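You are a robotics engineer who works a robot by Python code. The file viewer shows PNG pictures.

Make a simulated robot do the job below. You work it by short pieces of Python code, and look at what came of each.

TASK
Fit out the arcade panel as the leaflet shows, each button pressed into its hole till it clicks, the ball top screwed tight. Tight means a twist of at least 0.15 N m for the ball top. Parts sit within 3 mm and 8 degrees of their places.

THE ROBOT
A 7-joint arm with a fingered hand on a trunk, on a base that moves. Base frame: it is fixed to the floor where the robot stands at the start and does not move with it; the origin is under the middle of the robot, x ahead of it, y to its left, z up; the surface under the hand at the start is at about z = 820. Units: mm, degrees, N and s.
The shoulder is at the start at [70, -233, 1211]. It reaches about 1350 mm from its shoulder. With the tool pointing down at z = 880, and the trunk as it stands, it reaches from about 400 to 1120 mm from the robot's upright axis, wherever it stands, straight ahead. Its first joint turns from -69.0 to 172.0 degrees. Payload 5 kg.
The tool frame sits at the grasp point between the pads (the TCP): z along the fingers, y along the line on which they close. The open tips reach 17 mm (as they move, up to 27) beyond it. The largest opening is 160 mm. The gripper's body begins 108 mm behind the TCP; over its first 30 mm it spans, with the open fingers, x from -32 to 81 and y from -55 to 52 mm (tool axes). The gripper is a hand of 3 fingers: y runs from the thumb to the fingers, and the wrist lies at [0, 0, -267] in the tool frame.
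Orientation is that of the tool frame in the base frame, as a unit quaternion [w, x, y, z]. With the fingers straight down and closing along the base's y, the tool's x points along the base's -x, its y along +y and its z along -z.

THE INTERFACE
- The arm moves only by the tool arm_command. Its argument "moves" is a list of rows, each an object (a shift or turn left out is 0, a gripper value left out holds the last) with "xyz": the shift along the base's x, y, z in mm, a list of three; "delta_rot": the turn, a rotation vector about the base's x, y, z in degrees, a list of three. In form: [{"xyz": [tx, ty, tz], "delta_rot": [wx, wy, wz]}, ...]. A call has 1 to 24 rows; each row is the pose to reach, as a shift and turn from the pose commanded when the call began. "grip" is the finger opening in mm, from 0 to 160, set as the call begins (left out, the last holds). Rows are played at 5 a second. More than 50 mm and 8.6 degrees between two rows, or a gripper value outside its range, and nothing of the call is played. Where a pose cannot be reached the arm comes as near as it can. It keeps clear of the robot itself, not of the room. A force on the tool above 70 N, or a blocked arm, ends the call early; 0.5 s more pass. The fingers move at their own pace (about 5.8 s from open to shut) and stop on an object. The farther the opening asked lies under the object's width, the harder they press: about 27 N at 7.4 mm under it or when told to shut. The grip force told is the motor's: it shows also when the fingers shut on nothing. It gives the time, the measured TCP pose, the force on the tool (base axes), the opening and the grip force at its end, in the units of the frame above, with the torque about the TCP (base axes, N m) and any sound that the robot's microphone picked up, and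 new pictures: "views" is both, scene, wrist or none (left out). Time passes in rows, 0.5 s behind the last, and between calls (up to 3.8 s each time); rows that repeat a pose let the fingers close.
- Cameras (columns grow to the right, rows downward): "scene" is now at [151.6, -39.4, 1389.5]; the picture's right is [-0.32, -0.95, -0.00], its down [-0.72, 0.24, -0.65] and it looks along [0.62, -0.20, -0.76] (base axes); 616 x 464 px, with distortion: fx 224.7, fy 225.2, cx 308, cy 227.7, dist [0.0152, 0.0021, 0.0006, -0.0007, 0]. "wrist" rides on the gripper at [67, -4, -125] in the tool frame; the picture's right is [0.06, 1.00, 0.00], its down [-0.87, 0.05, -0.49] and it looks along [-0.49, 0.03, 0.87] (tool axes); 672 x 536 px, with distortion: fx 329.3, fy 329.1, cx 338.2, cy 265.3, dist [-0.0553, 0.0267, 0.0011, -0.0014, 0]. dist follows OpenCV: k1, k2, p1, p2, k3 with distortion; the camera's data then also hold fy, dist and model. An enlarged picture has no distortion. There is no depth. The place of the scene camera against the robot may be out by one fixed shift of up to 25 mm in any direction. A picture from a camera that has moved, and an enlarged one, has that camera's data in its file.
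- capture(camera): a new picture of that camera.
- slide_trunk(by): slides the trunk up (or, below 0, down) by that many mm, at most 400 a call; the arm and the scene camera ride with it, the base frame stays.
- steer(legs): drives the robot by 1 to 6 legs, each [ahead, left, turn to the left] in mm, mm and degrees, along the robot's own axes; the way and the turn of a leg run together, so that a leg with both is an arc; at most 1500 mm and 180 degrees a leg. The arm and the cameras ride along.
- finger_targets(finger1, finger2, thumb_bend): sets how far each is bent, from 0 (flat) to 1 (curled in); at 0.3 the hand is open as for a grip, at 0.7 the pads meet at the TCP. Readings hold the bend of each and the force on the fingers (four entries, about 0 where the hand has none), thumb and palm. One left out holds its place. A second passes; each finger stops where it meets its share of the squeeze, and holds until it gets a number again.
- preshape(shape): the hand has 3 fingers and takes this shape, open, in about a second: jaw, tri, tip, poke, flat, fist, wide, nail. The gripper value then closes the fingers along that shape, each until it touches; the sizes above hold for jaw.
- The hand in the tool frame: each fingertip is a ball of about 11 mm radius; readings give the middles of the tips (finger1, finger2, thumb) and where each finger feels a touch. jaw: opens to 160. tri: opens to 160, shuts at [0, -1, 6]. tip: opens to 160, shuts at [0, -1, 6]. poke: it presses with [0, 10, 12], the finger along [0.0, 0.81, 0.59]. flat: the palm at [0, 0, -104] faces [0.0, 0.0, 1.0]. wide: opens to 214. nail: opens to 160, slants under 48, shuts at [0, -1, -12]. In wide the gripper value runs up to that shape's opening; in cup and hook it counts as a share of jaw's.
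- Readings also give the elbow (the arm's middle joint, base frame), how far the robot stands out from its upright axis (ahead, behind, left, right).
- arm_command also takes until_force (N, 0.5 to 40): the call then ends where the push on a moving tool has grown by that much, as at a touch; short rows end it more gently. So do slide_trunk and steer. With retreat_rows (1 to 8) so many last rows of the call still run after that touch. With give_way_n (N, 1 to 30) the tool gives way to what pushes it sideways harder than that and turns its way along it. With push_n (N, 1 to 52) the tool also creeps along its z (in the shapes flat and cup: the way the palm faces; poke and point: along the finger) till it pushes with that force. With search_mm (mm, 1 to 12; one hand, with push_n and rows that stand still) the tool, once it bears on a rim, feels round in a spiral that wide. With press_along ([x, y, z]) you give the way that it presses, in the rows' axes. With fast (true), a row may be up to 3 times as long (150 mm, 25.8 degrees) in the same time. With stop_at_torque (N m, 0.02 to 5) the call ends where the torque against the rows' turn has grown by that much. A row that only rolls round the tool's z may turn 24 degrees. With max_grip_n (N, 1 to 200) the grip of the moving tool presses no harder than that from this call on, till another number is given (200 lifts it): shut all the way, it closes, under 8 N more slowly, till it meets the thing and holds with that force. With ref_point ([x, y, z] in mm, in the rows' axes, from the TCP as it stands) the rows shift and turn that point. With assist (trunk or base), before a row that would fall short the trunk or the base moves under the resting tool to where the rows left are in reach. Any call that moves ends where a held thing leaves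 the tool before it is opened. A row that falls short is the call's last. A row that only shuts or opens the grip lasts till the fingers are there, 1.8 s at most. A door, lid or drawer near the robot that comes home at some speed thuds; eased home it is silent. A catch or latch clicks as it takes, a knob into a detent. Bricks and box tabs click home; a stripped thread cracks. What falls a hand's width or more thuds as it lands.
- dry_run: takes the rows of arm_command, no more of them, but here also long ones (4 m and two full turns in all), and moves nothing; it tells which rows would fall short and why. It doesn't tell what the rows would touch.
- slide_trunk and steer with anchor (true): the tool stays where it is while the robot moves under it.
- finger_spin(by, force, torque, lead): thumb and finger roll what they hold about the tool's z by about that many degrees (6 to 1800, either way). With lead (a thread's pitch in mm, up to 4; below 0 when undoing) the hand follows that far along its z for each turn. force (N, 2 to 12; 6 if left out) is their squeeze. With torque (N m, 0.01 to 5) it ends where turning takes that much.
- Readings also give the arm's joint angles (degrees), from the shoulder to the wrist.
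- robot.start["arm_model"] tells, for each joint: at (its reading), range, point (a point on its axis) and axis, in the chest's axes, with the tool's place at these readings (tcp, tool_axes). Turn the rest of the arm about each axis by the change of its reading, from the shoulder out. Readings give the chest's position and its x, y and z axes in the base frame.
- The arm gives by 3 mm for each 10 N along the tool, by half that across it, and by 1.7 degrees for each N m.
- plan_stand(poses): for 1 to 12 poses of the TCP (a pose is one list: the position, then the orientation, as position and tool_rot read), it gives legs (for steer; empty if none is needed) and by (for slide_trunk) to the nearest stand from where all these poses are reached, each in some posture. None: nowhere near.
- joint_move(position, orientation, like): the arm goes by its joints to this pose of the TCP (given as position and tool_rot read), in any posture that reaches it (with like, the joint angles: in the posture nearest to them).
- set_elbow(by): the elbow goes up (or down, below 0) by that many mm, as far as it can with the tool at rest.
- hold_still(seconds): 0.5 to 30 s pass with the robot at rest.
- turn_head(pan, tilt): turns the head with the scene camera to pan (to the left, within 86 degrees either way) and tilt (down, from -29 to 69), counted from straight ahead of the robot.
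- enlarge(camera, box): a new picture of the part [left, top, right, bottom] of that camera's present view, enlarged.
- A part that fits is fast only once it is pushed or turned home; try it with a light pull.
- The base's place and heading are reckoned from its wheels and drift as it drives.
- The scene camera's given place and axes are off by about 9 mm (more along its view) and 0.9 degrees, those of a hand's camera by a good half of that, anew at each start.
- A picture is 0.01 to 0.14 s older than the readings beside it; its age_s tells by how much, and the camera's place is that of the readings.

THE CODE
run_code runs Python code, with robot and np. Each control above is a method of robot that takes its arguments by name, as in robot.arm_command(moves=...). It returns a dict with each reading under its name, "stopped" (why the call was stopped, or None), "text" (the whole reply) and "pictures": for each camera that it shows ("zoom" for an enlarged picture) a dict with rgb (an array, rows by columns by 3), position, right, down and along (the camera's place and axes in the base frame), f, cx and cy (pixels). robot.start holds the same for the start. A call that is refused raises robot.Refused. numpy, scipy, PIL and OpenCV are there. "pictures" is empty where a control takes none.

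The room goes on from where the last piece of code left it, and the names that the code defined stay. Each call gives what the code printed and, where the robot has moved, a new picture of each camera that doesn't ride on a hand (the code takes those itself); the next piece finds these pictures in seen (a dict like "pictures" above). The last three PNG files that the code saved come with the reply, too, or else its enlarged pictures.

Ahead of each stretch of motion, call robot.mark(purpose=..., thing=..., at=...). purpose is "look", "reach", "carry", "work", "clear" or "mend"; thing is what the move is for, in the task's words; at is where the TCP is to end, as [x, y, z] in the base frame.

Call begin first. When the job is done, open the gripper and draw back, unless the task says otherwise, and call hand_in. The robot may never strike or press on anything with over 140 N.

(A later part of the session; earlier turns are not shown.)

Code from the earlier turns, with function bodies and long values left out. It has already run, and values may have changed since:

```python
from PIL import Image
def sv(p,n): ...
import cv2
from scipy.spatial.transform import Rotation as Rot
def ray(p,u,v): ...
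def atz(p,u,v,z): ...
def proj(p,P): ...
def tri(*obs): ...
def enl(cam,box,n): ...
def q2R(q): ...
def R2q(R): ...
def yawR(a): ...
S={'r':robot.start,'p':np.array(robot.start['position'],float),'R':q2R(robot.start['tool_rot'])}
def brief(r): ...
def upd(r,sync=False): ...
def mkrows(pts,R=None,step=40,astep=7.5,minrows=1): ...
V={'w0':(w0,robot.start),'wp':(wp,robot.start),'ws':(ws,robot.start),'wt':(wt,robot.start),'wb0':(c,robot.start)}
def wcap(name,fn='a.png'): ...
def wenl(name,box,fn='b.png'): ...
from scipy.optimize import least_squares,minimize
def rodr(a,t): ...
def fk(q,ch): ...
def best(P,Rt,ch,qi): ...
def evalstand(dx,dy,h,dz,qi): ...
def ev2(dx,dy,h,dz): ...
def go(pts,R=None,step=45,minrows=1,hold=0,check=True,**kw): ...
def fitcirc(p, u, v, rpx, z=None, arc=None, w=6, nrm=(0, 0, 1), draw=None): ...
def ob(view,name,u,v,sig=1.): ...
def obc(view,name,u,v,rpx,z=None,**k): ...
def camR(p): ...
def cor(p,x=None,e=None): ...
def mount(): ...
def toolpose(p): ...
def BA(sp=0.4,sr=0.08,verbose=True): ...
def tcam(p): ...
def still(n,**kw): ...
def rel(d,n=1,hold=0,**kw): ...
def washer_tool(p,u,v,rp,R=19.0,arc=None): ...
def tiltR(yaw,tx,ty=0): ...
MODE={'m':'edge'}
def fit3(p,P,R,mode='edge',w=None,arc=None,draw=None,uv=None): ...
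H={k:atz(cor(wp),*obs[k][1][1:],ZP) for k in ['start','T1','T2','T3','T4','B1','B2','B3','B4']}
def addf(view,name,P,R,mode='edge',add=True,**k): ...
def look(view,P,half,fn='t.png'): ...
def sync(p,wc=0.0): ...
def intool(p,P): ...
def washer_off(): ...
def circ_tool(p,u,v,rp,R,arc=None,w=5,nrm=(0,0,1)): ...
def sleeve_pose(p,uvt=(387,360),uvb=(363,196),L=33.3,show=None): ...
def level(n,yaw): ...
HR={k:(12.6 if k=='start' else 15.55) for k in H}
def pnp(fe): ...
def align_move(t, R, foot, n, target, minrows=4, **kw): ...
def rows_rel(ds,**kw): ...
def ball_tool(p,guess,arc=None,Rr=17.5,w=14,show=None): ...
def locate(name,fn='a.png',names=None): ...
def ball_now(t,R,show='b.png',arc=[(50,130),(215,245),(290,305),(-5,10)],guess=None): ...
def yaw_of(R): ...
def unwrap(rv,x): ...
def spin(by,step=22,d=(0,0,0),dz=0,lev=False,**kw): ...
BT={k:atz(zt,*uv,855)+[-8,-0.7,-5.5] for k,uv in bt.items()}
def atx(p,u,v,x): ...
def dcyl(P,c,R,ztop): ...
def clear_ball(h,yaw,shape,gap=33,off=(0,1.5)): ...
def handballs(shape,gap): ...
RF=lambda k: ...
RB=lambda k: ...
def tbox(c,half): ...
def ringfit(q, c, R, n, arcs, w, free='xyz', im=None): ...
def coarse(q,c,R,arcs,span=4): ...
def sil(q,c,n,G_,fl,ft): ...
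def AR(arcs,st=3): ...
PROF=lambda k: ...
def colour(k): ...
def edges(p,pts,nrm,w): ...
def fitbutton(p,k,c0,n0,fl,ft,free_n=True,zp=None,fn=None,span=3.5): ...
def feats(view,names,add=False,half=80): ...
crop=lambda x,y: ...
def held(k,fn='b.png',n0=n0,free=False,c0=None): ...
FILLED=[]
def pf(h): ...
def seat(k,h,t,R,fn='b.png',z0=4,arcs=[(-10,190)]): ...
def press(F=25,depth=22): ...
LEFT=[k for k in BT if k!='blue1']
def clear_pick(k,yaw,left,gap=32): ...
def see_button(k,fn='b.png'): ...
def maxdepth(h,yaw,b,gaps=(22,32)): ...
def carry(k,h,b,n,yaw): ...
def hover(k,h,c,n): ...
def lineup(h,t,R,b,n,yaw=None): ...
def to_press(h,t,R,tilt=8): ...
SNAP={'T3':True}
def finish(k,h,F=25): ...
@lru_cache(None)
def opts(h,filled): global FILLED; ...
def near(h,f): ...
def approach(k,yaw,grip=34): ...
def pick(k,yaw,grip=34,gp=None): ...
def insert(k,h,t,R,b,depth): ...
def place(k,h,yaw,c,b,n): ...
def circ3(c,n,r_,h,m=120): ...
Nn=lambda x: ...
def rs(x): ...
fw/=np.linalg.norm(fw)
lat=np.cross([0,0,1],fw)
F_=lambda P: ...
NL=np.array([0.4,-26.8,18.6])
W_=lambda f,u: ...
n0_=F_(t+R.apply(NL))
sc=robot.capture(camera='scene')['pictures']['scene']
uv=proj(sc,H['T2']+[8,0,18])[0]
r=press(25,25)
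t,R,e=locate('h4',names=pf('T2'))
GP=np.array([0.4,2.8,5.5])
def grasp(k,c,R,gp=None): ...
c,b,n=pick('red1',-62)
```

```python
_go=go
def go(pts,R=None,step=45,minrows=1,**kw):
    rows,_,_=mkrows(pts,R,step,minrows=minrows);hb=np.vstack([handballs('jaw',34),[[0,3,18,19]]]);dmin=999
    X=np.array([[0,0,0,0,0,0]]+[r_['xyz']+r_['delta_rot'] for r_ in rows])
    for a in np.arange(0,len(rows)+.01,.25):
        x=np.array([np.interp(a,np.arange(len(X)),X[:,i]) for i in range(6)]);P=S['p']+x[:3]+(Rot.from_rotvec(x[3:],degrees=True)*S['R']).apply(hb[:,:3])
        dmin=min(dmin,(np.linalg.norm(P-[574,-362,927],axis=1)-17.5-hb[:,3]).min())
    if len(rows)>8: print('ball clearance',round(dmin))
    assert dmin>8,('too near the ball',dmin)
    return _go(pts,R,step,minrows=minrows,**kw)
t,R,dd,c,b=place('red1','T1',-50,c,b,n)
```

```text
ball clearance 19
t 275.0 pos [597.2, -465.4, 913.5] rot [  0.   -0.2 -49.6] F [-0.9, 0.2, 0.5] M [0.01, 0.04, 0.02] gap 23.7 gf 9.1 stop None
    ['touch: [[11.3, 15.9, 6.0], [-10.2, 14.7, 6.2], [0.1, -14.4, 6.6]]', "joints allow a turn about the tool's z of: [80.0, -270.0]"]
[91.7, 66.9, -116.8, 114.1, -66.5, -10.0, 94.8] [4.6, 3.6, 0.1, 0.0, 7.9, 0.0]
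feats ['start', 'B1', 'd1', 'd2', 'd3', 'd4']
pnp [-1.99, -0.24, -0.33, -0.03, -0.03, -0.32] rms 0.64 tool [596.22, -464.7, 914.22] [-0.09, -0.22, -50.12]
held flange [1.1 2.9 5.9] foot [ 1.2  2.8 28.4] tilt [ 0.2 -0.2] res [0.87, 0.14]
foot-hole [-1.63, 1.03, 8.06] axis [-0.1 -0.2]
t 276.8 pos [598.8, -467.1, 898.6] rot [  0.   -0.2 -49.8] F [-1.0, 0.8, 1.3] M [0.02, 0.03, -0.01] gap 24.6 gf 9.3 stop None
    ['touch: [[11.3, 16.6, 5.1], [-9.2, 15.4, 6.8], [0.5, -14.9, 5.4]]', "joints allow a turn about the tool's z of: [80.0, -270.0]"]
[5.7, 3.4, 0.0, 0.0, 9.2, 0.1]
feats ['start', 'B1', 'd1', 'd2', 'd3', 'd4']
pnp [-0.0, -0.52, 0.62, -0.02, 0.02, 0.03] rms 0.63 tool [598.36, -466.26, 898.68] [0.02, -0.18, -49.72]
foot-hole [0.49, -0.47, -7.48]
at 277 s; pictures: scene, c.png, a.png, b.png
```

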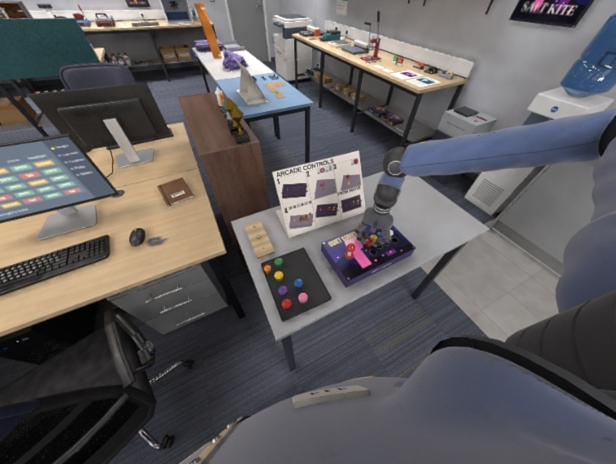

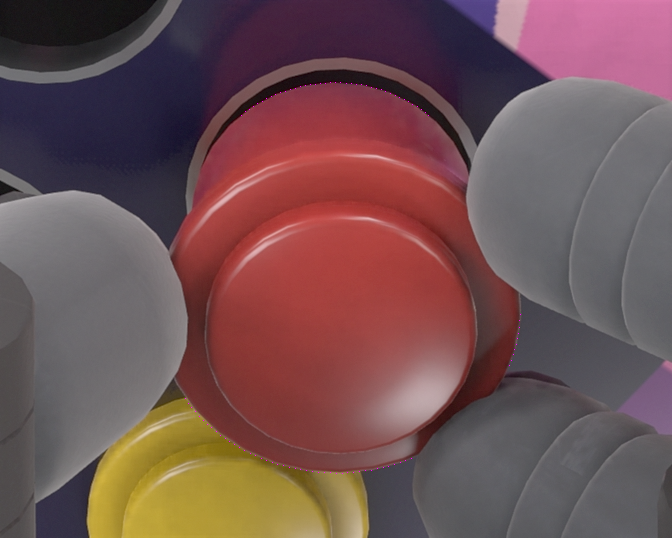

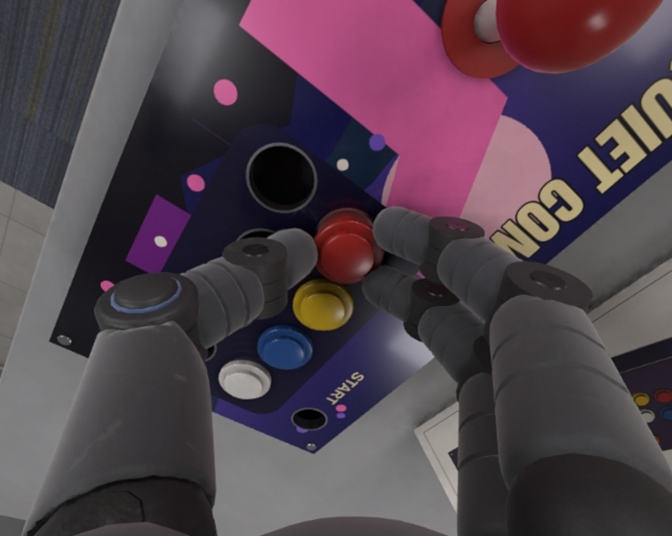

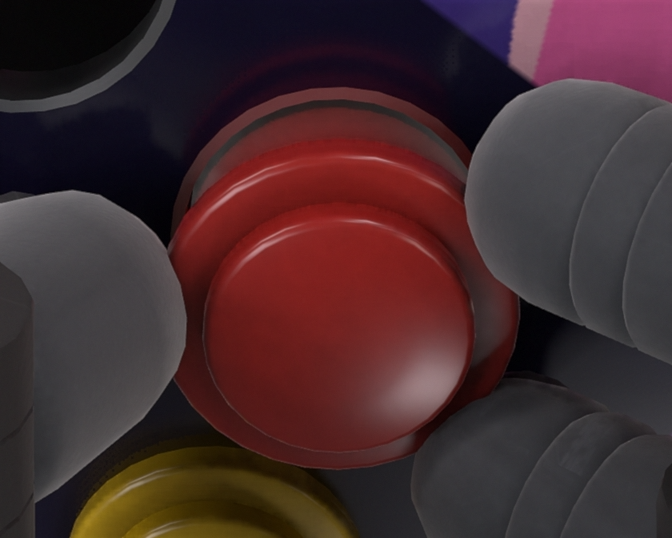

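```python
print(finish('red1','T1'))
bb=np.array([0.8,2.8,28.5])
for h in ['B4','B3','B2','B1']: print(h,{y:maxdepth(h,y,bb) for y in range(-35,61,5)})
```

```text
t 277.8 pos [599.1, -467.2, 898.6] rot [  0.   -0.2 -49.8] F [-0.1, -0.2, -0.3] M [0.03, 0.04, 0.03] gap 31.5 gf 0.0 stop None
    ['mean force: [-0.59, 0.38, 0.02]', "joints allow a turn about the tool's z of: [80.0, -270.0]"]
feats ['start', 'B1', 'd1', 'd2', 'd3', 'd4']
pnp [0.14, -0.51, 0.45, -0.02, 0.02, 0.03] rms 0.63 tool [598.82, -466.41, 898.47] [0.03, -0.23, -49.73]
red1 T1 flange top by size [-0.72, 0.38, 5.33] on axis [-0.13, -0.15, 3.7] 0.23
t 279.1 pos [619.4, -444.1, 914.9] rot [  7.1  -3.7 -49.7] F [-0.9, -0.5, -0.1] M [0.02, -0.03, 0.03] gap 31.7 gf 0.0 stop None
    ["joints allow a turn about the tool's z of: [80.0, -260.0]"]
t 281.3 pos [620.7, -446.2, 908.4] rot [  6.4  -3.2 -49.8] F [-1.2, 1.3, 7.2] M [-0.12, 0.2, -0.03] gap 32.3 gf 0.0 stop stopped in row 9: the force on the tool changed by as much as was asked; the commanded pose now lies on the row's line, as far along as the tool got
    ['touch: [-, -, [2.7, -31.7, 19.3]]', "joints allow a turn about the tool's z of: [80.0, -260.0]", 'heard: snap', "stopped in row 9: the force on the tool changed by as much as was asked; the commanded pose now lies on the row's line, as far along as the tool got"]
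[0.1, 0.0, 0.0, 0.1, 7.2, 0.0] [[15.6, 26.7, 5.8], [-15.0, 26.2, 6.2], [-0.3, -28.9, 4.7]]
feats ['start', 'B1', 'd1', 'd3', 'd4', 'd5']
pnp [0.35, 0.94, 1.3, -0.03, 0.09, 0.08] rms 0.72 tool [621.04, -445.38, 908.47] [6.25, -3.15, -49.8]
nail [-0.7 -1.3  8.1]
True
B4 {-35: 2.0, -30: 5.0, -25: 5.5, -20: 8.0, -15: 8.0, -10: 8.0, -5: 8.0, 0: 8.0, 5: 8.0, 10: 8.0, 15: 8.0, 20: 8.0, 25: 8.0, 30: 8.0, 35: 8.0, 40: 8.0, 45: 8.0, 50: 8.0, 55: 5.0, 60: 2.5}
B3 {-35: 2.0, -30: 5.0, -25: 5.5, -20: 8.0, -15: 8.0, -10: 8.0, -5: 8.0, 0: 8.0, 5: 8.0, 10: 8.0, 15: 8.0, 20: 8.0, 25: 8.0, 30: 8.0, 35: 8.0, 40: 8.0, 45: 8.0, 50: 8.0, 55: 5.0, 60: 2.5}
B2 {-35: 2.0, -30: 5.0, -25: 5.5, -20: 5.5, -15: 4.5, -10: 3.5, -5: 1.5, 0: 0.5, 5: 0.5, 10: 0.5, 15: 0.5, 20: 2.0, 25: 5.0, 30: 6.0, 35: 8.0, 40: 8.0, 45: 8.0, 50: 8.0, 55: 5.0, 60: 2.5}
B1 {-35: 2.0, -30: 5.0, -25: 5.5, -20: 8.0, -15: 8.0, -10: 8.0, -5: 8.0, 0: 8.0, 5: 8.0, 10: 8.0, 15: 8.0, 20: 8.0, 25: 8.0, 30: 8.0, 35: 8.0, 40: 8.0, 45: 8.0, 50: 8.0, 55: 5.0, 60: 2.5}
at 281 s; pictures: scene, c.png, a.png, b.png
```

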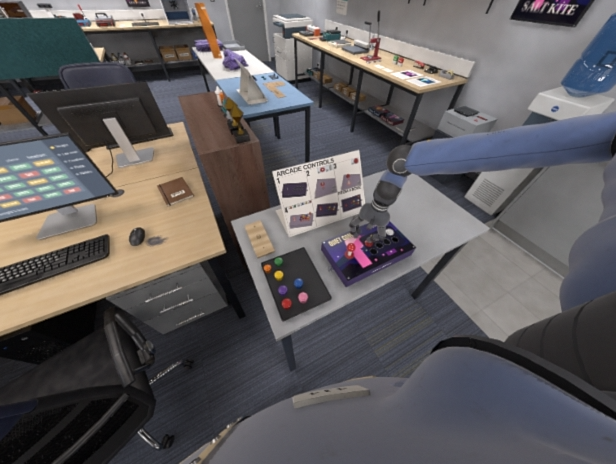

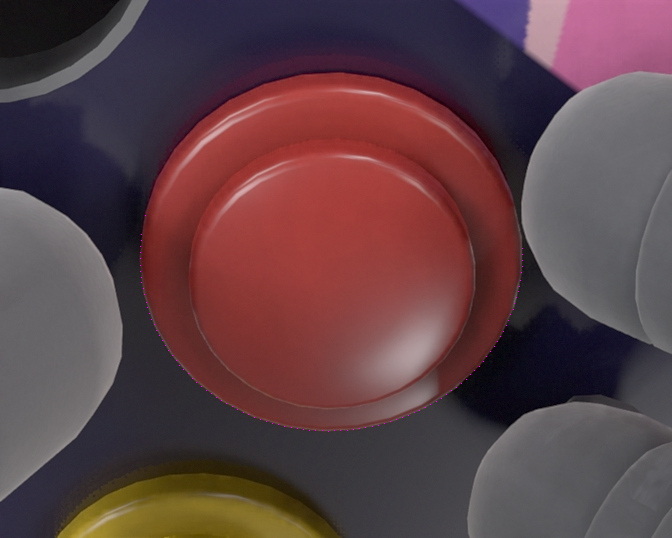

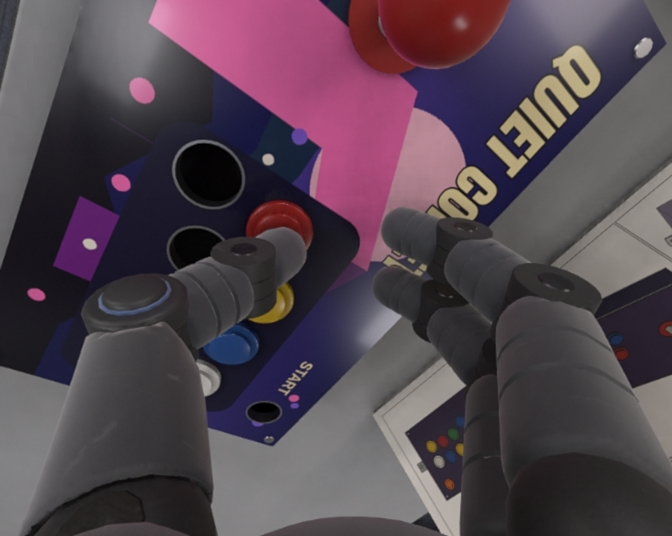

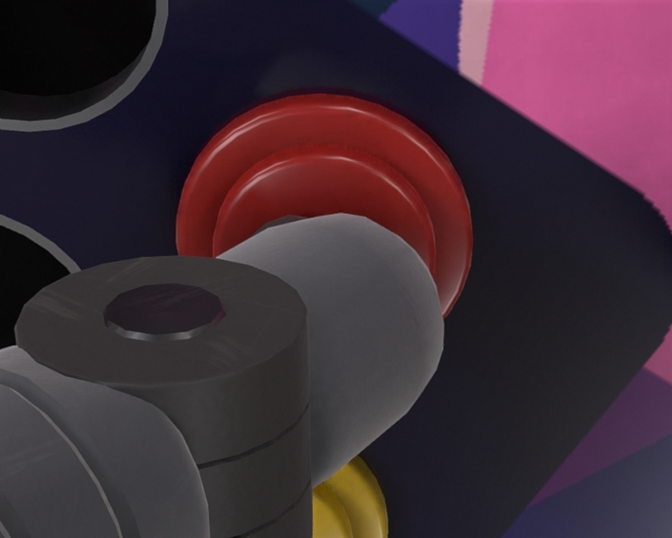

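```python
for k in LEFT: BT[k][0]-=1.0
c,b,n=pick('yel2',22)
```

```text
ball clearance 28
t 284.8 pos [595.3, -70.0, 879.7] rot [ 0.  -0.2 21.9] F [0.4, -0.4, -0.2] M [-0.04, 0.01, -0.03] gap 33.6 gf 0.0 stop None
    ["joints allow a turn about the tool's z of: [110.0, -240.0]"]
[87.4, 26.7, -116.2, 114.8, -65.8, -13.8, 63.9]
yel2 expected [ 0.4 -0.6 30.6] seen [ 2.4  0.8 29.6] res [0.24, 0.24] base [592.7 -71.  850.1] cmd-meas [ 1.4 -3.2  0.9]
t 285.8 pos [594.9, -74.2, 856.7] rot [ 0.2  0.2 21.9] F [-0.1, -0.2, -0.4] M [0.0, 0.03, -0.04] gap 33.6 gf 0.1 stop None
    ["joints allow a turn about the tool's z of: [110.0, -240.0]"]
held flange [0.  3.6 6.9] foot [-0.1  3.5 29.4] tilt [-0.2 -0.3] res [0.24, 0.01]
t 287.1 pos [595.0, -74.2, 857.2] rot [ 0.2  0.1 21.9] F [-0.6, -0.4, 1.0] M [0.01, 0.0, -0.02] gap 23.8 gf 7.1 stop None
    ['mean force: [-0.04, 0.16, 0.21]', 'touch: [[10.3, 16.9, 7.1], [-11.3, 15.8, 7.1], [-0.3, -13.4, 7.0]]', "joints allow a turn about the tool's z of: [110.0, -240.0]"]
[[13.8, 24.2, 5.8], [-15.0, 22.9, 5.7], [-0.2, -22.5, 4.7]] [2.1, 3.9, 0.0, 0.0, 5.9, 0.0]
held flange [0.4 3.4 7. ] foot [ 0.4  3.2 29.5] tilt [-0.2 -0.4] res [0.25, 0.5]
tilt change if height kept [-0.2 -0.9] [0.22, 0.25]
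at 287 s; pictures: scene, a.png, c.png, b.png
```

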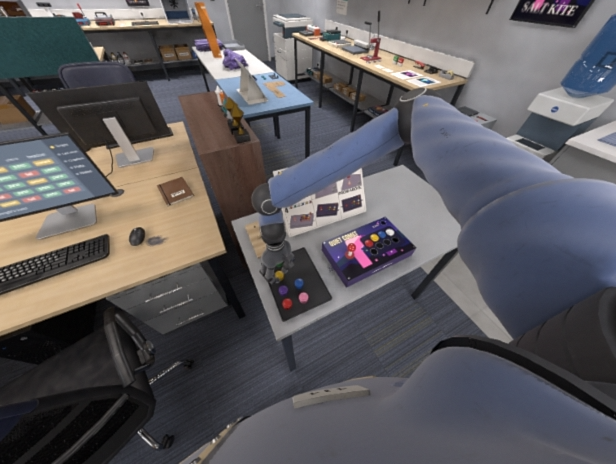

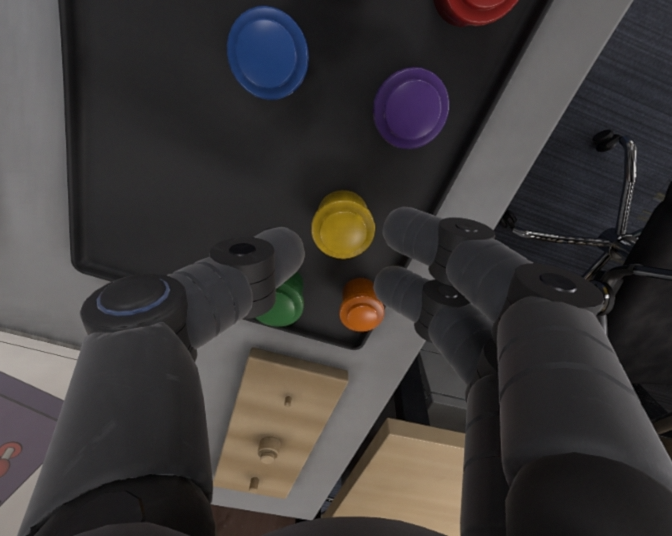

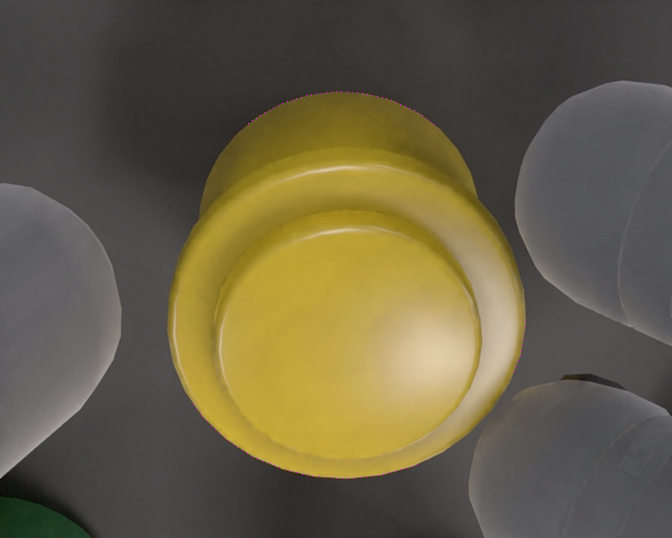

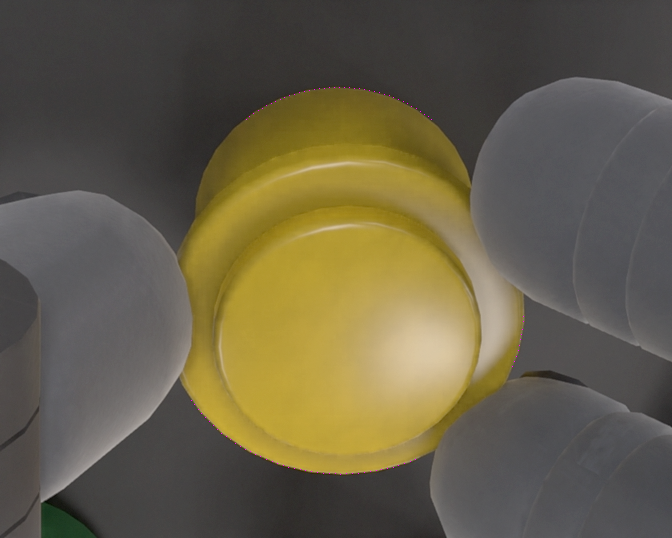

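```python
def hover(k,h,c,n):
    wcap('h2','a.png');fe=feats('h2',pf(h));c,b,n=held(k,n0=n,c0=c);p=V['tb'][0];q=tcam(p)
    t,R=pnp(fe)[:2] if fe else toolpose(p)
    g=R.inv().apply(H[h]-t);MODE['m']='ridge'
    g2,res=ringfit(q,g,HR[h],R.inv().apply([0,0,-1.]),[(228,300)],7,'xy');MODE['m']='edge';print('ring seen - predicted',np.round(g2-g,2).tolist(),res)
    d=t+R.apply(b)-H[h];print('foot-hole',np.round(d,2).tolist(),'axis',np.degrees(R.apply(n))[:2])
    assert len(fe)>=2
    return t,R,c,b,d
t,R,dd,c,b=place('yel2','B4',18,c,b,n)
```

```text
ball clearance 20
t 291.4 pos [583.9, -586.0, 916.0] rot [ 0.1  0.2 18.1] F [-0.7, 0.0, -1.1] M [0.0, 0.01, -0.03] gap 24.0 gf 8.6 stop None
    ['touch: [[10.3, 16.1, 7.3], [-10.6, 15.3, 7.1], [-1.0, -13.2, 7.3]]', "joints allow a turn about the tool's z of: [160.0, -180.0]"]
[97.3, 75.0, -122.5, 107.8, -65.3, -5.9, 12.9] [3.5, 4.8, 0.0, 0.1, 7.9, 0.0]
feats ['start', 'd2', 'd3', 'd4', 'd5']
held flange [0.8 3.3 6.9] foot [ 0.7  3.2 29.4] tilt [-0.2 -0.4] res [0.44, 0.24]
pnp [0.28, -0.34, -0.75, 0.02, 0.07, 0.06] rms 0.25 tool [585.39, -585.0, 915.58] [0.13, 0.28, 18.15]
ring seen - predicted [-0.22, -0.03, 0.0] 0.48
foot-hole [2.36, -1.54, 8.44] axis [ 0.  -0.2]
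t 292.8 pos [580.5, -582.8, 907.3] rot [ 0.   0.1 18.1] F [0.0, -1.2, -0.7] M [-0.02, -0.02, -0.01] gap 24.3 gf 9.5 stop stopped in row 5: the force on the tool changed by as much as was asked; the commanded pose now lies on the row's line, as far along as the tool got
    ['touch: [[9.4, 16.2, 7.7], [-11.8, 15.7, 7.5], [-2.0, -14.7, 7.5]]', "joints allow a turn about the tool's z of: [160.0, -180.0]", "stopped in row 5: the force on the tool changed by as much as was asked; the commanded pose now lies on the row's line, as far along as the tool got"]
[2.8, 4.8, 0.0, 0.1, 8.5, 0.0]
feats ['start', 'd2', 'd3', 'd4', 'd5']
pnp [0.29, 0.28, -0.77, -0.02, -0.04, 0.11] rms 0.21 tool [581.41, -582.71, 907.14] [0.05, 0.18, 18.14]
foot-hole [-1.55, 0.71, -0.01]
at 293 s; pictures: scene, c.png, a.png, b.png
```

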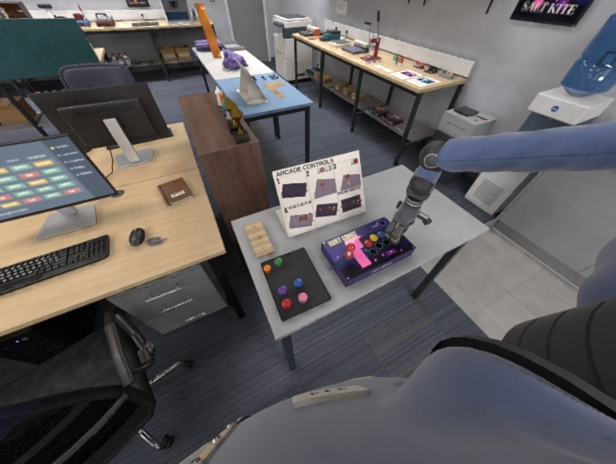

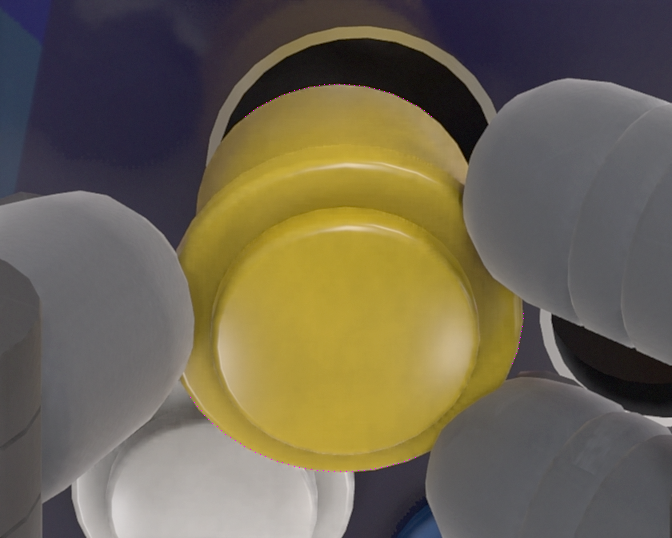

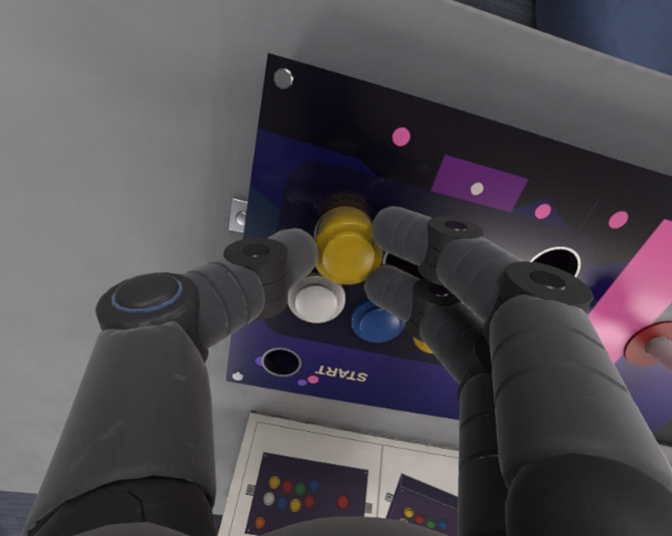

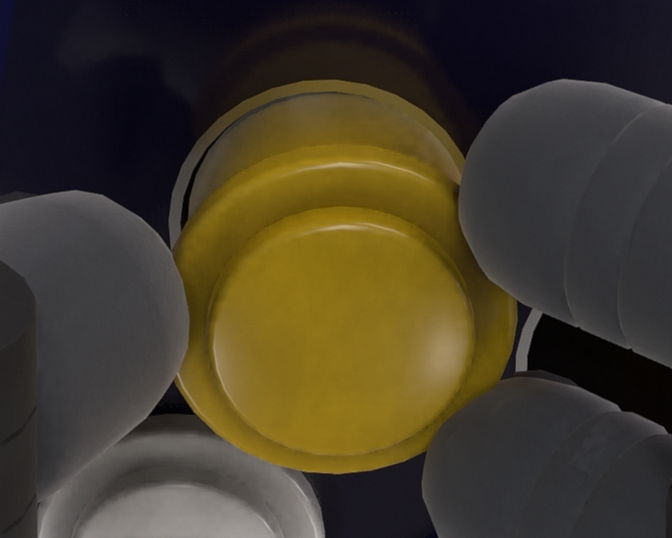

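```python
def insert(k,h,t,R,b,depth,gain=0.67):
    d=H[h]-(t+R.apply(b));S['p']=t.copy();z0=min(d[2],0)
    zs=([z0*0.4,z0*0.8] if z0<-1.5 else [0])+list(np.linspace(z0-1,d[2]-depth,int(np.ceil(depth/3))+1))
    r=rows_rel([[d[0]*gain,d[1]*gain,z] for z in zs],until_force=4);print(r['finger forces'])
    t,R,e=locate('h3',names=pf(h));p=wenl('tb',tbox(GP+[0,0,12],66),'b.png');dd=t+R.apply(b)-H[h];print('foot-hole',np.round(dd,2).tolist());return t,R,dd
t,R,dd=insert('yel2','B4',t,R,b,8,0.75)
```

```text
t 294.3 pos [581.8, -583.5, 898.5] rot [ 0.1  0.2 18.1] F [-0.9, -0.6, -0.5] M [0.01, -0.01, 0.0] gap 24.3 gf 9.1 stop None
    ['touch: [[10.0, 16.5, 7.2], [-10.9, 16.8, 8.2], [-0.4, -13.6, 7.6]]', "joints allow a turn about the tool's z of: [160.0, -180.0]"]
[3.8, 5.0, 0.0, 0.0, 7.9, 0.1]
feats ['start', 'd2', 'd3', 'd4', 'd5']
pnp [0.71, -1.02, 0.32, -0.0, -0.02, 0.07] rms 0.23 tool [582.78, -583.4, 898.81] [0.15, 0.14, 18.14]
foot-hole [-0.17, 0.08, -8.34]
at 294 s; pictures: scene, a.png, b.png
```

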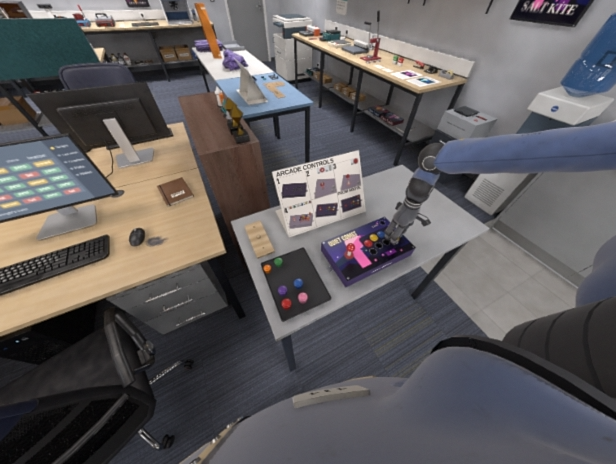

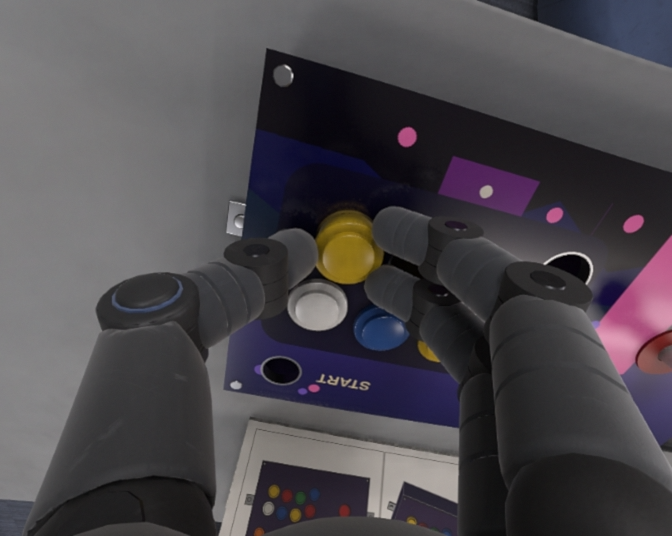

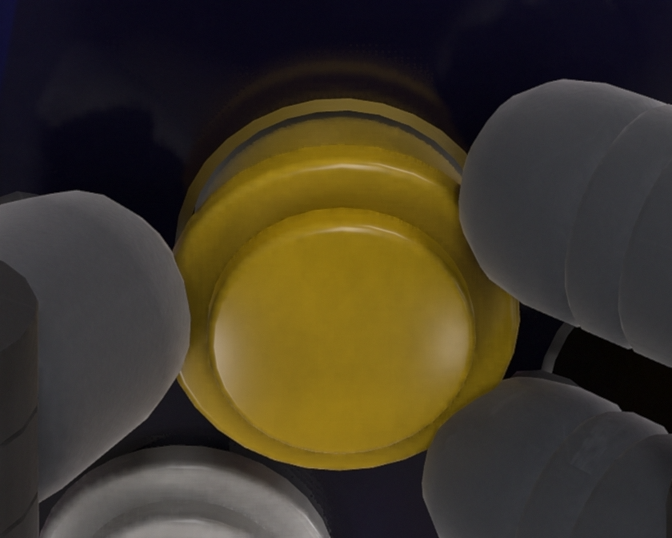

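```python
ok=finish('yel2','B4');print(ok)
GP=np.array([0.4,2.8,5.2])
if ok:
    print({y:maxdepth('B3',y,bb) for y in range(25,61,5)},{y:round(clear_pick('red2',y,LEFT)) for y in range(25,61,5)})
    c,b,n=pick('red2',38)
```

```text
t 295.5 pos [582.4, -584.9, 899.3] rot [ 0.1  0.1 18.1] F [-0.1, 0.1, -0.5] M [-0.01, 0.01, 0.0] gap 31.2 gf 0.1 stop None
    ['mean force: [-0.3, 0.06, -0.15]', "joints allow a turn about the tool's z of: [160.0, -180.0]"]
feats ['start', 'd2', 'd3', 'd4', 'd5']
pnp [1.21, 0.79, 0.19, 0.08, -0.03, 0.07] rms 0.18 tool [582.0, -583.8, 899.13] [0.15, 0.11, 18.14]
yel2 B4 flange top by size [-0.25, -0.19, 5.06] on axis [0.03, -0.05, 4.43] 0.24
t 296.8 pos [570.8, -553.0, 915.7] rot [ 8.1  1.6 17.9] F [0.6, -0.5, 0.6] M [-0.02, -0.01, 0.01] gap 31.3 gf 0.1 stop None
    ["joints allow a turn about the tool's z of: [160.0, -180.0]"]
t 299.1 pos [574.7, -553.7, 908.6] rot [ 7.   1.3 17.7] F [0.2, 0.7, 9.0] M [-0.26, -0.13, 0.0] gap 31.2 gf 0.1 stop stopped in row 9: the force on the tool changed by as much as was asked; the commanded pose now lies on the row's line, as far along as the tool got
    ['touch: [-, -, [-1.8, -31.8, 18.7]]', "joints allow a turn about the tool's z of: [160.0, -180.0]", 'heard: snap', "stopped in row 9: the force on the tool changed by as much as was asked; the commanded pose now lies on the row's line, as far along as the tool got"]
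[0.0, 0.1, 0.0, 0.0, 9.6, 0.1] [[15.5, 26.8, 5.7], [-15.0, 26.6, 6.8], [0.2, -29.7, 5.1]]
feats ['start', 'B3', 'd2', 'd3', 'd4', 'd5']
pnp [0.36, -0.32, -0.1, -0.09, -0.07, 0.04] rms 0.22 tool [574.77, -553.5, 908.42] [7.0, 1.29, 17.65]
nail [ 2.6 -1.6  7.8]
True
{25: 0.5, 30: 4.5, 35: 6.0, 40: 8.0, 45: 8.0, 50: 8.0, 55: 5.0, 60: 2.5} {25: 7, 30: 10, 35: 12, 40: 12, 45: 9, 50: 7, 55: 4, 60: 2}
ball clearance 24
t 303.1 pos [476.7, -70.9, 881.1] rot [-0.1  0.3 37.4] F [-0.1, 0.2, 0.0] M [-0.02, -0.02, 0.02] gap 33.6 gf 0.0 stop None
    ["joints allow a turn about the tool's z of: [110.0, -230.0]"]
[84.1, 26.3, -116.6, 127.3, -69.5, -21.6, 61.0]
red2 expected [ 0.3  0.  32.1] seen [ 0.4  3.4 31.8] res [0.24, 0.25] base [474.5 -68.9 849.5] cmd-meas [ 1.7 -2.2 -0.9]
t 304.1 pos [476.0, -72.1, 852.7] rot [ 0.  -0.3 37.6] F [-0.4, 0.5, -0.7] M [0.0, 0.0, -0.01] gap 33.6 gf 0.1 stop None
    ["joints allow a turn about the tool's z of: [110.0, -230.0]"]
held flange [0.9 2.  4.4] foot [ 1.   2.1 26.9] tilt [0.3 0.1] res [0.23, 0.23]
t 305.2 pos [476.2, -72.1, 854.7] rot [ 0.  -0.3 37.6] F [-0.4, -0.4, -0.4] M [0.01, 0.03, -0.01] gap 24.2 gf 6.8 stop None
    ['mean force: [0.0, -0.09, 0.13]', 'touch: [[10.1, 16.4, 6.2], [-8.7, 16.0, 6.0], [0.1, -14.3, 4.8]]', "joints allow a turn about the tool's z of: [110.0, -230.0]"]
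[[15.2, 23.7, 5.9], [-16.0, 21.6, 6.3], [0.6, -22.6, 5.1]] [2.8, 2.9, 0.0, 0.1, 5.7, 0.1]
held flange [0.9 2.7 4.4] foot [ 1.   2.7 26.9] tilt [ 0.3 -0. ] res [0.26, 0.74]
tilt change if height kept [-0.  -1.3] [0.23, 0.19]
at 305 s; pictures: scene, a.png, c.png, b.png
```

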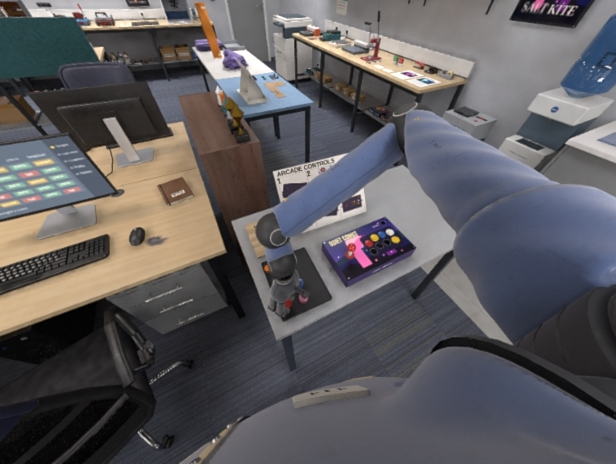

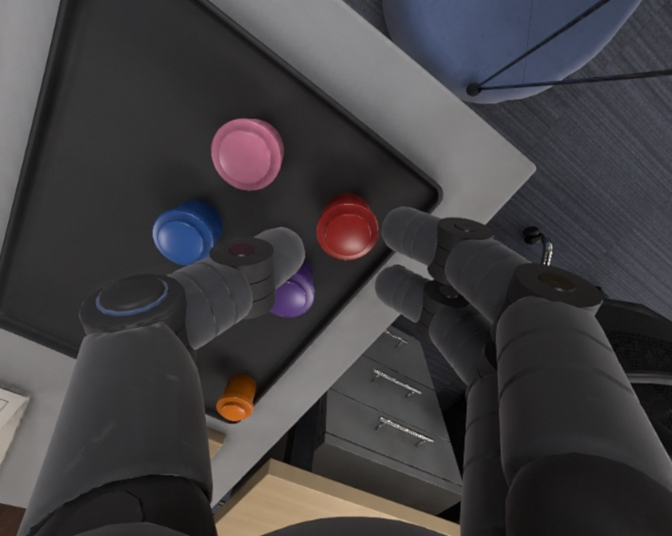

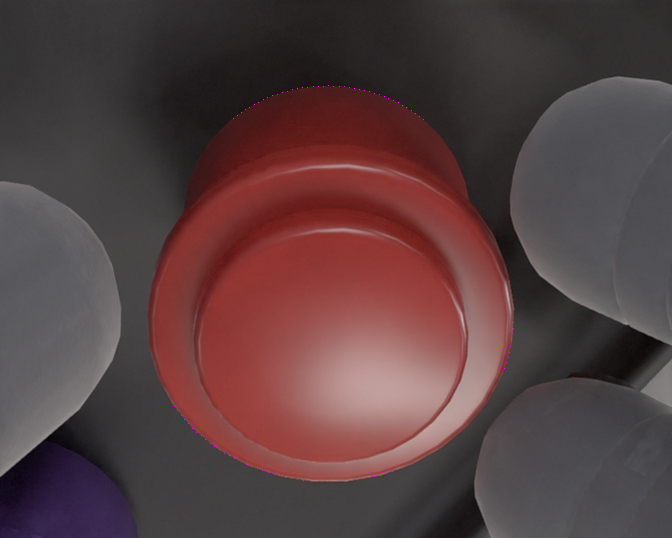

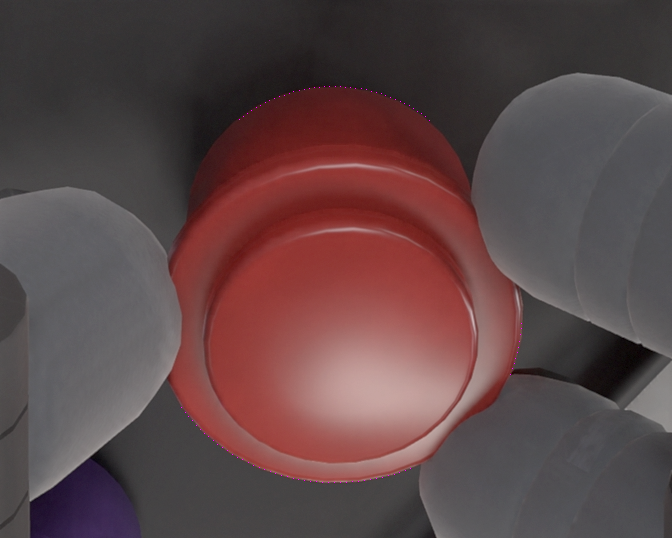

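```python
def fitbutton(p,k,c0,n0,fl,ft,free_n=True,zp=None,fn=None,span=3.5):
    q=tcam(p);c=coarse(q,np.array(c0,float),RF(k),fl,span);x=np.r_[c,n0[:2]];fl_=AR(fl,2);ft_=AR(ft,2)
    N=lambda x:np.r_[x[3:5],np.sqrt(1-x[3]**2-x[4]**2)];MODE['m']='outer';wn=np.array([3,3] if free_n else [300,5 if len(ft_) else 300])
    for w in (10,7,5):
        pts,nn=sil(q,x[:3],N(x),PROF(k),fl_,ft_);E,_=edges(q,pts,nn,w)
        s=least_squares(lambda x:np.r_[((sil(q,x[:3],N(x),PROF(k),fl_,ft_)[0]-E)*nn).sum(1),np.repeat((x[3:5]-n0[:2])*wn,6),np.repeat((x[2]-zp)*1.0 if zp is not None else 0,8)],x,loss='soft_l1',f_scale=.5);x=s.x
    MODE['m']='edge'
    if fn:
        im=(255*(p['rgb']/255.)**0.7).astype(np.uint8)
        for u in sil(q,x[:3],N(x),PROF(k),fl_,ft_)[0]: cv2.circle(im,(int(round(u[0])),int(round(u[1]))),0,(255,0,255),-1)
        Image.fromarray(im).save(fn)
    return x[:3],N(x),[round(float(np.median(np.abs(e))),2) for e in (s.fun[:len(fl_)],s.fun[len(fl_):len(fl_)+len(ft_)])]
c,b,n=held('red2',n0=n,c0=c)
t,R,dd,c,b=place('red2','B3',45,c,b,n)
```

```text
held flange [0.8 2.9 4.4] foot [ 1.   2.4 26.9] tilt [ 0.3 -1.2] res [0.25, 0.23]
ball clearance 27
t 309.3 pos [585.2, -542.5, 911.2] rot [ 1.5  0.5 45.2] F [0.2, -0.2, 0.1] M [-0.02, 0.02, 0.01] gap 24.2 gf 9.3 stop None
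    ['touch: [[10.0, 16.6, 5.9], [-9.1, 15.4, 6.1], [0.2, -14.0, 4.8]]', "joints allow a turn about the tool's z of: [180.0, -160.0]"]
[95.2, 72.4, -121.1, 109.7, -64.9, -5.9, -9.9] [4.5, 4.2, 0.0, 0.0, 8.3, 0.1]
feats ['d4', 'd5']
held flange [0.6 3.  4.4] foot [ 0.7  2.5 26.9] tilt [ 0.3 -1.3] res [0.35, 0.05]
pnp [1.03, -0.14, -0.49, -0.02, -0.06, 0.02] rms 0.23 tool [586.51, -542.88, 910.63] [1.39, 0.44, 45.18]
ring seen - predicted [-0.3, -0.02, 0.0] 0.6
foot-hole [2.16, -0.91, 6.0] axis [-0.2 -0.1]
t 310.8 pos [583.0, -541.9, 898.4] rot [ 1.4  0.4 45. ] F [1.7, -2.6, 0.1] M [-0.04, -0.06, 0.04] gap 24.1 gf 8.7 stop None
    ['touch: [[10.0, 16.4, 6.6], [-8.7, 15.5, 5.5], [0.2, -13.7, 4.6]]', "joints allow a turn about the tool's z of: [180.0, -160.0]"]
[4.3, 4.0, 0.1, 0.0, 9.6, 0.1]
feats ['d4', 'd5']
pnp [1.29, -0.3, -0.92, -0.04, -0.06, 0.03] rms 0.3 tool [583.75, -541.45, 899.39] [1.45, 0.44, 45.15]
foot-hole [-0.61, 0.54, -5.23]
at 311 s; pictures: scene, c.png, a.png, b.png
```

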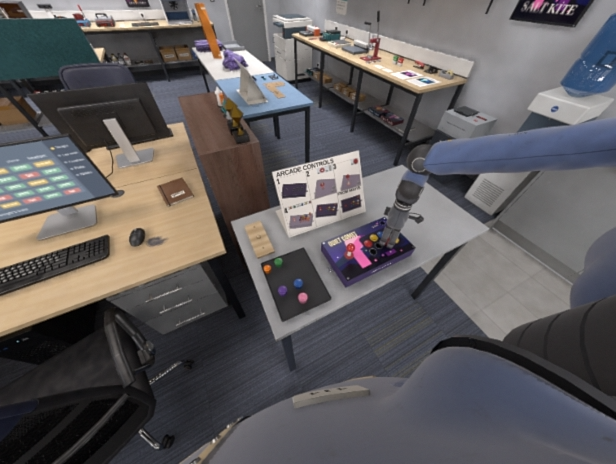

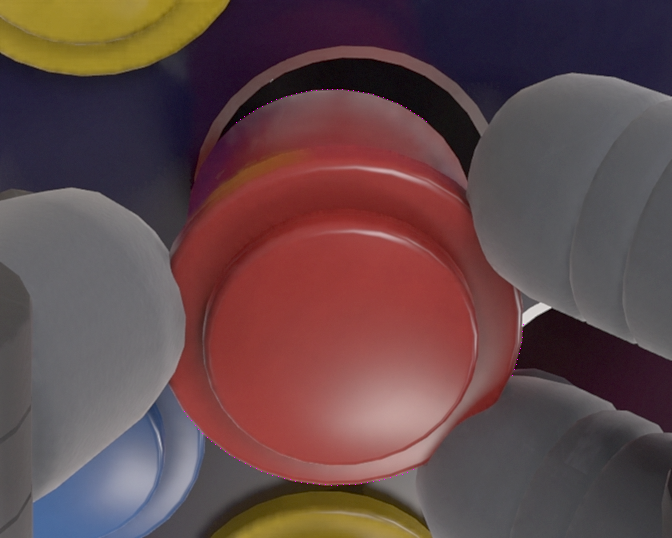

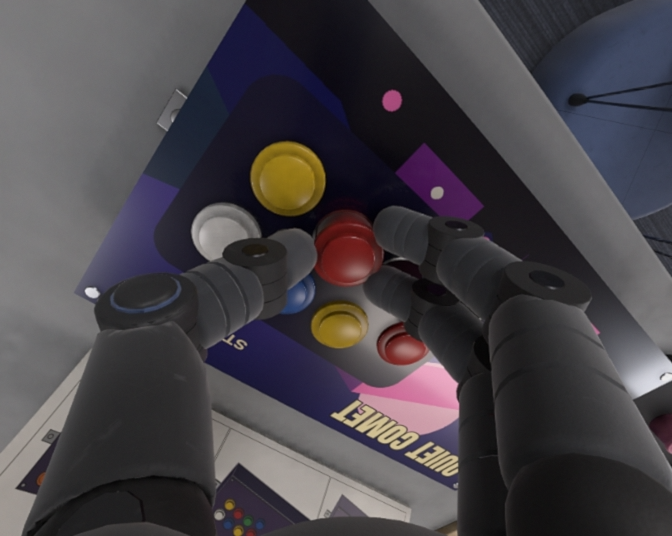

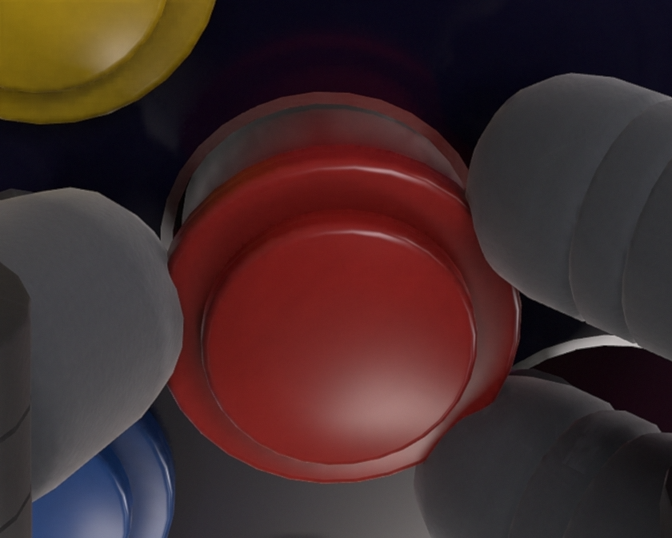

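```python
ok=finish('red2','B3');print(ok)
for k in ['green','orange','blue2']: print(k,{y:round(clear_pick(k,y,LEFT)) for y in range(-60,131,10)})
print('B2',{y:maxdepth('B2',y,bb) for y in list(range(-35,-14,5))+list(range(35,61,3))})
print('start',{y:maxdepth('start',y,bb) for y in range(-40,91,10)})
```

```text
t 311.9 pos [581.9, -541.6, 898.7] rot [ 1.4  0.5 45.3] F [-0.3, -0.1, 0.1] M [0.02, -0.04, -0.02] gap 30.9 gf 0.1 stop None
    ['mean force: [0.5, -0.86, 0.35]', "joints allow a turn about the tool's z of: [180.0, -160.0]"]
feats ['d4', 'd5']
pnp [0.39, 0.25, 0.26, 0.03, -0.02, 0.06] rms 0.36 tool [583.14, -541.49, 897.97] [1.48, 0.38, 45.15]
red2 B3 flange top by size [-0.61, -0.52, 4.97] on axis [-0.16, 0.11, 3.42] 0.25
t 313.1 pos [563.7, -520.1, 916.3] rot [ 7.2  3.2 45.1] F [-0.6, 0.4, 0.0] M [-0.03, 0.03, 0.02] gap 31.5 gf 0.1 stop None
    ["joints allow a turn about the tool's z of: [180.0, -160.0]"]
t 315.4 pos [563.6, -520.6, 908.2] rot [ 6.4  2.7 44.7] F [-0.8, -1.7, 8.5] M [-0.22, -0.18, -0.01] gap 31.2 gf 0.1 stop stopped in row 9: the force on the tool changed by as much as was asked; the commanded pose now lies on the row's line, as far along as the tool got
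    ['touch: [-, -, [1.1, -33.0, 18.1]]', "joints allow a turn about the tool's z of: [180.0, -160.0]", 'heard: snap', "stopped in row 9: the force on the tool changed by as much as was asked; the commanded pose now lies on the row's line, as far along as the tool got"]
[0.0, 0.1, 0.0, 0.0, 8.9, 0.0] [[14.5, 26.5, 7.2], [-15.2, 27.1, 5.6], [0.0, -28.8, 6.0]]
feats ['B2', 'd1', 'd4', 'd5']
pnp [1.03, -0.6, 0.17, 0.02, -0.07, -0.11] rms 0.29 tool [564.41, -521.23, 908.49] [6.39, 2.56, 44.65]
nail [ 3.4 -1.9  8.2]
True
green {-60: 15, -50: 11, -40: 6, -30: 2, -20: -2, -10: -3, 0: -2, 10: 0, 20: 3, 30: -1, 40: -3, 50: -3, 60: -1, 70: 2, 80: 7, 90: 11, 100: 16, 110: 21, 120: 26, 130: 24}
orange {-60: 21, -50: 20, -40: 16, -30: 11, -20: 6, -10: 1, 0: -2, 10: -4, 20: -5, 30: -4, 40: -1, 50: 3, 60: 8, 70: 13, 80: 18, 90: 22, 100: 20, 110: 16, 120: 11, 130: 7}
blue2 {-60: 7, -50: 12, -40: 9, -30: 6, -20: 4, -10: 5, 0: 7, 10: 8, 20: 5, 30: 4, 40: 5, 50: 1, 60: 0, 70: 0, 80: 2, 90: 5, 100: 1, 110: 0, 120: 0, 130: 1}
B2 {-35: 2.0, -30: 5.0, -25: 4.5, -20: 0, -15: 0, 35: 0.5, 38: 4.5, 41: 4.5, 44: 6.0, 47: 8.0, 50: 8.0, 53: 6.5, 56: 4.5, 59: 4.5}
start {-40: 8.0, -30: 8.0, -20: 8.0, -10: 8.0, 0: 8.0, 10: 8.0, 20: 8.0, 30: 8.0, 40: 8.0, 50: 8.0, 60: 8.0, 70: 8.0, 80: 8.0, 90: 8.0}
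at 315 s; pictures: scene, c.png, a.png, b.png
```

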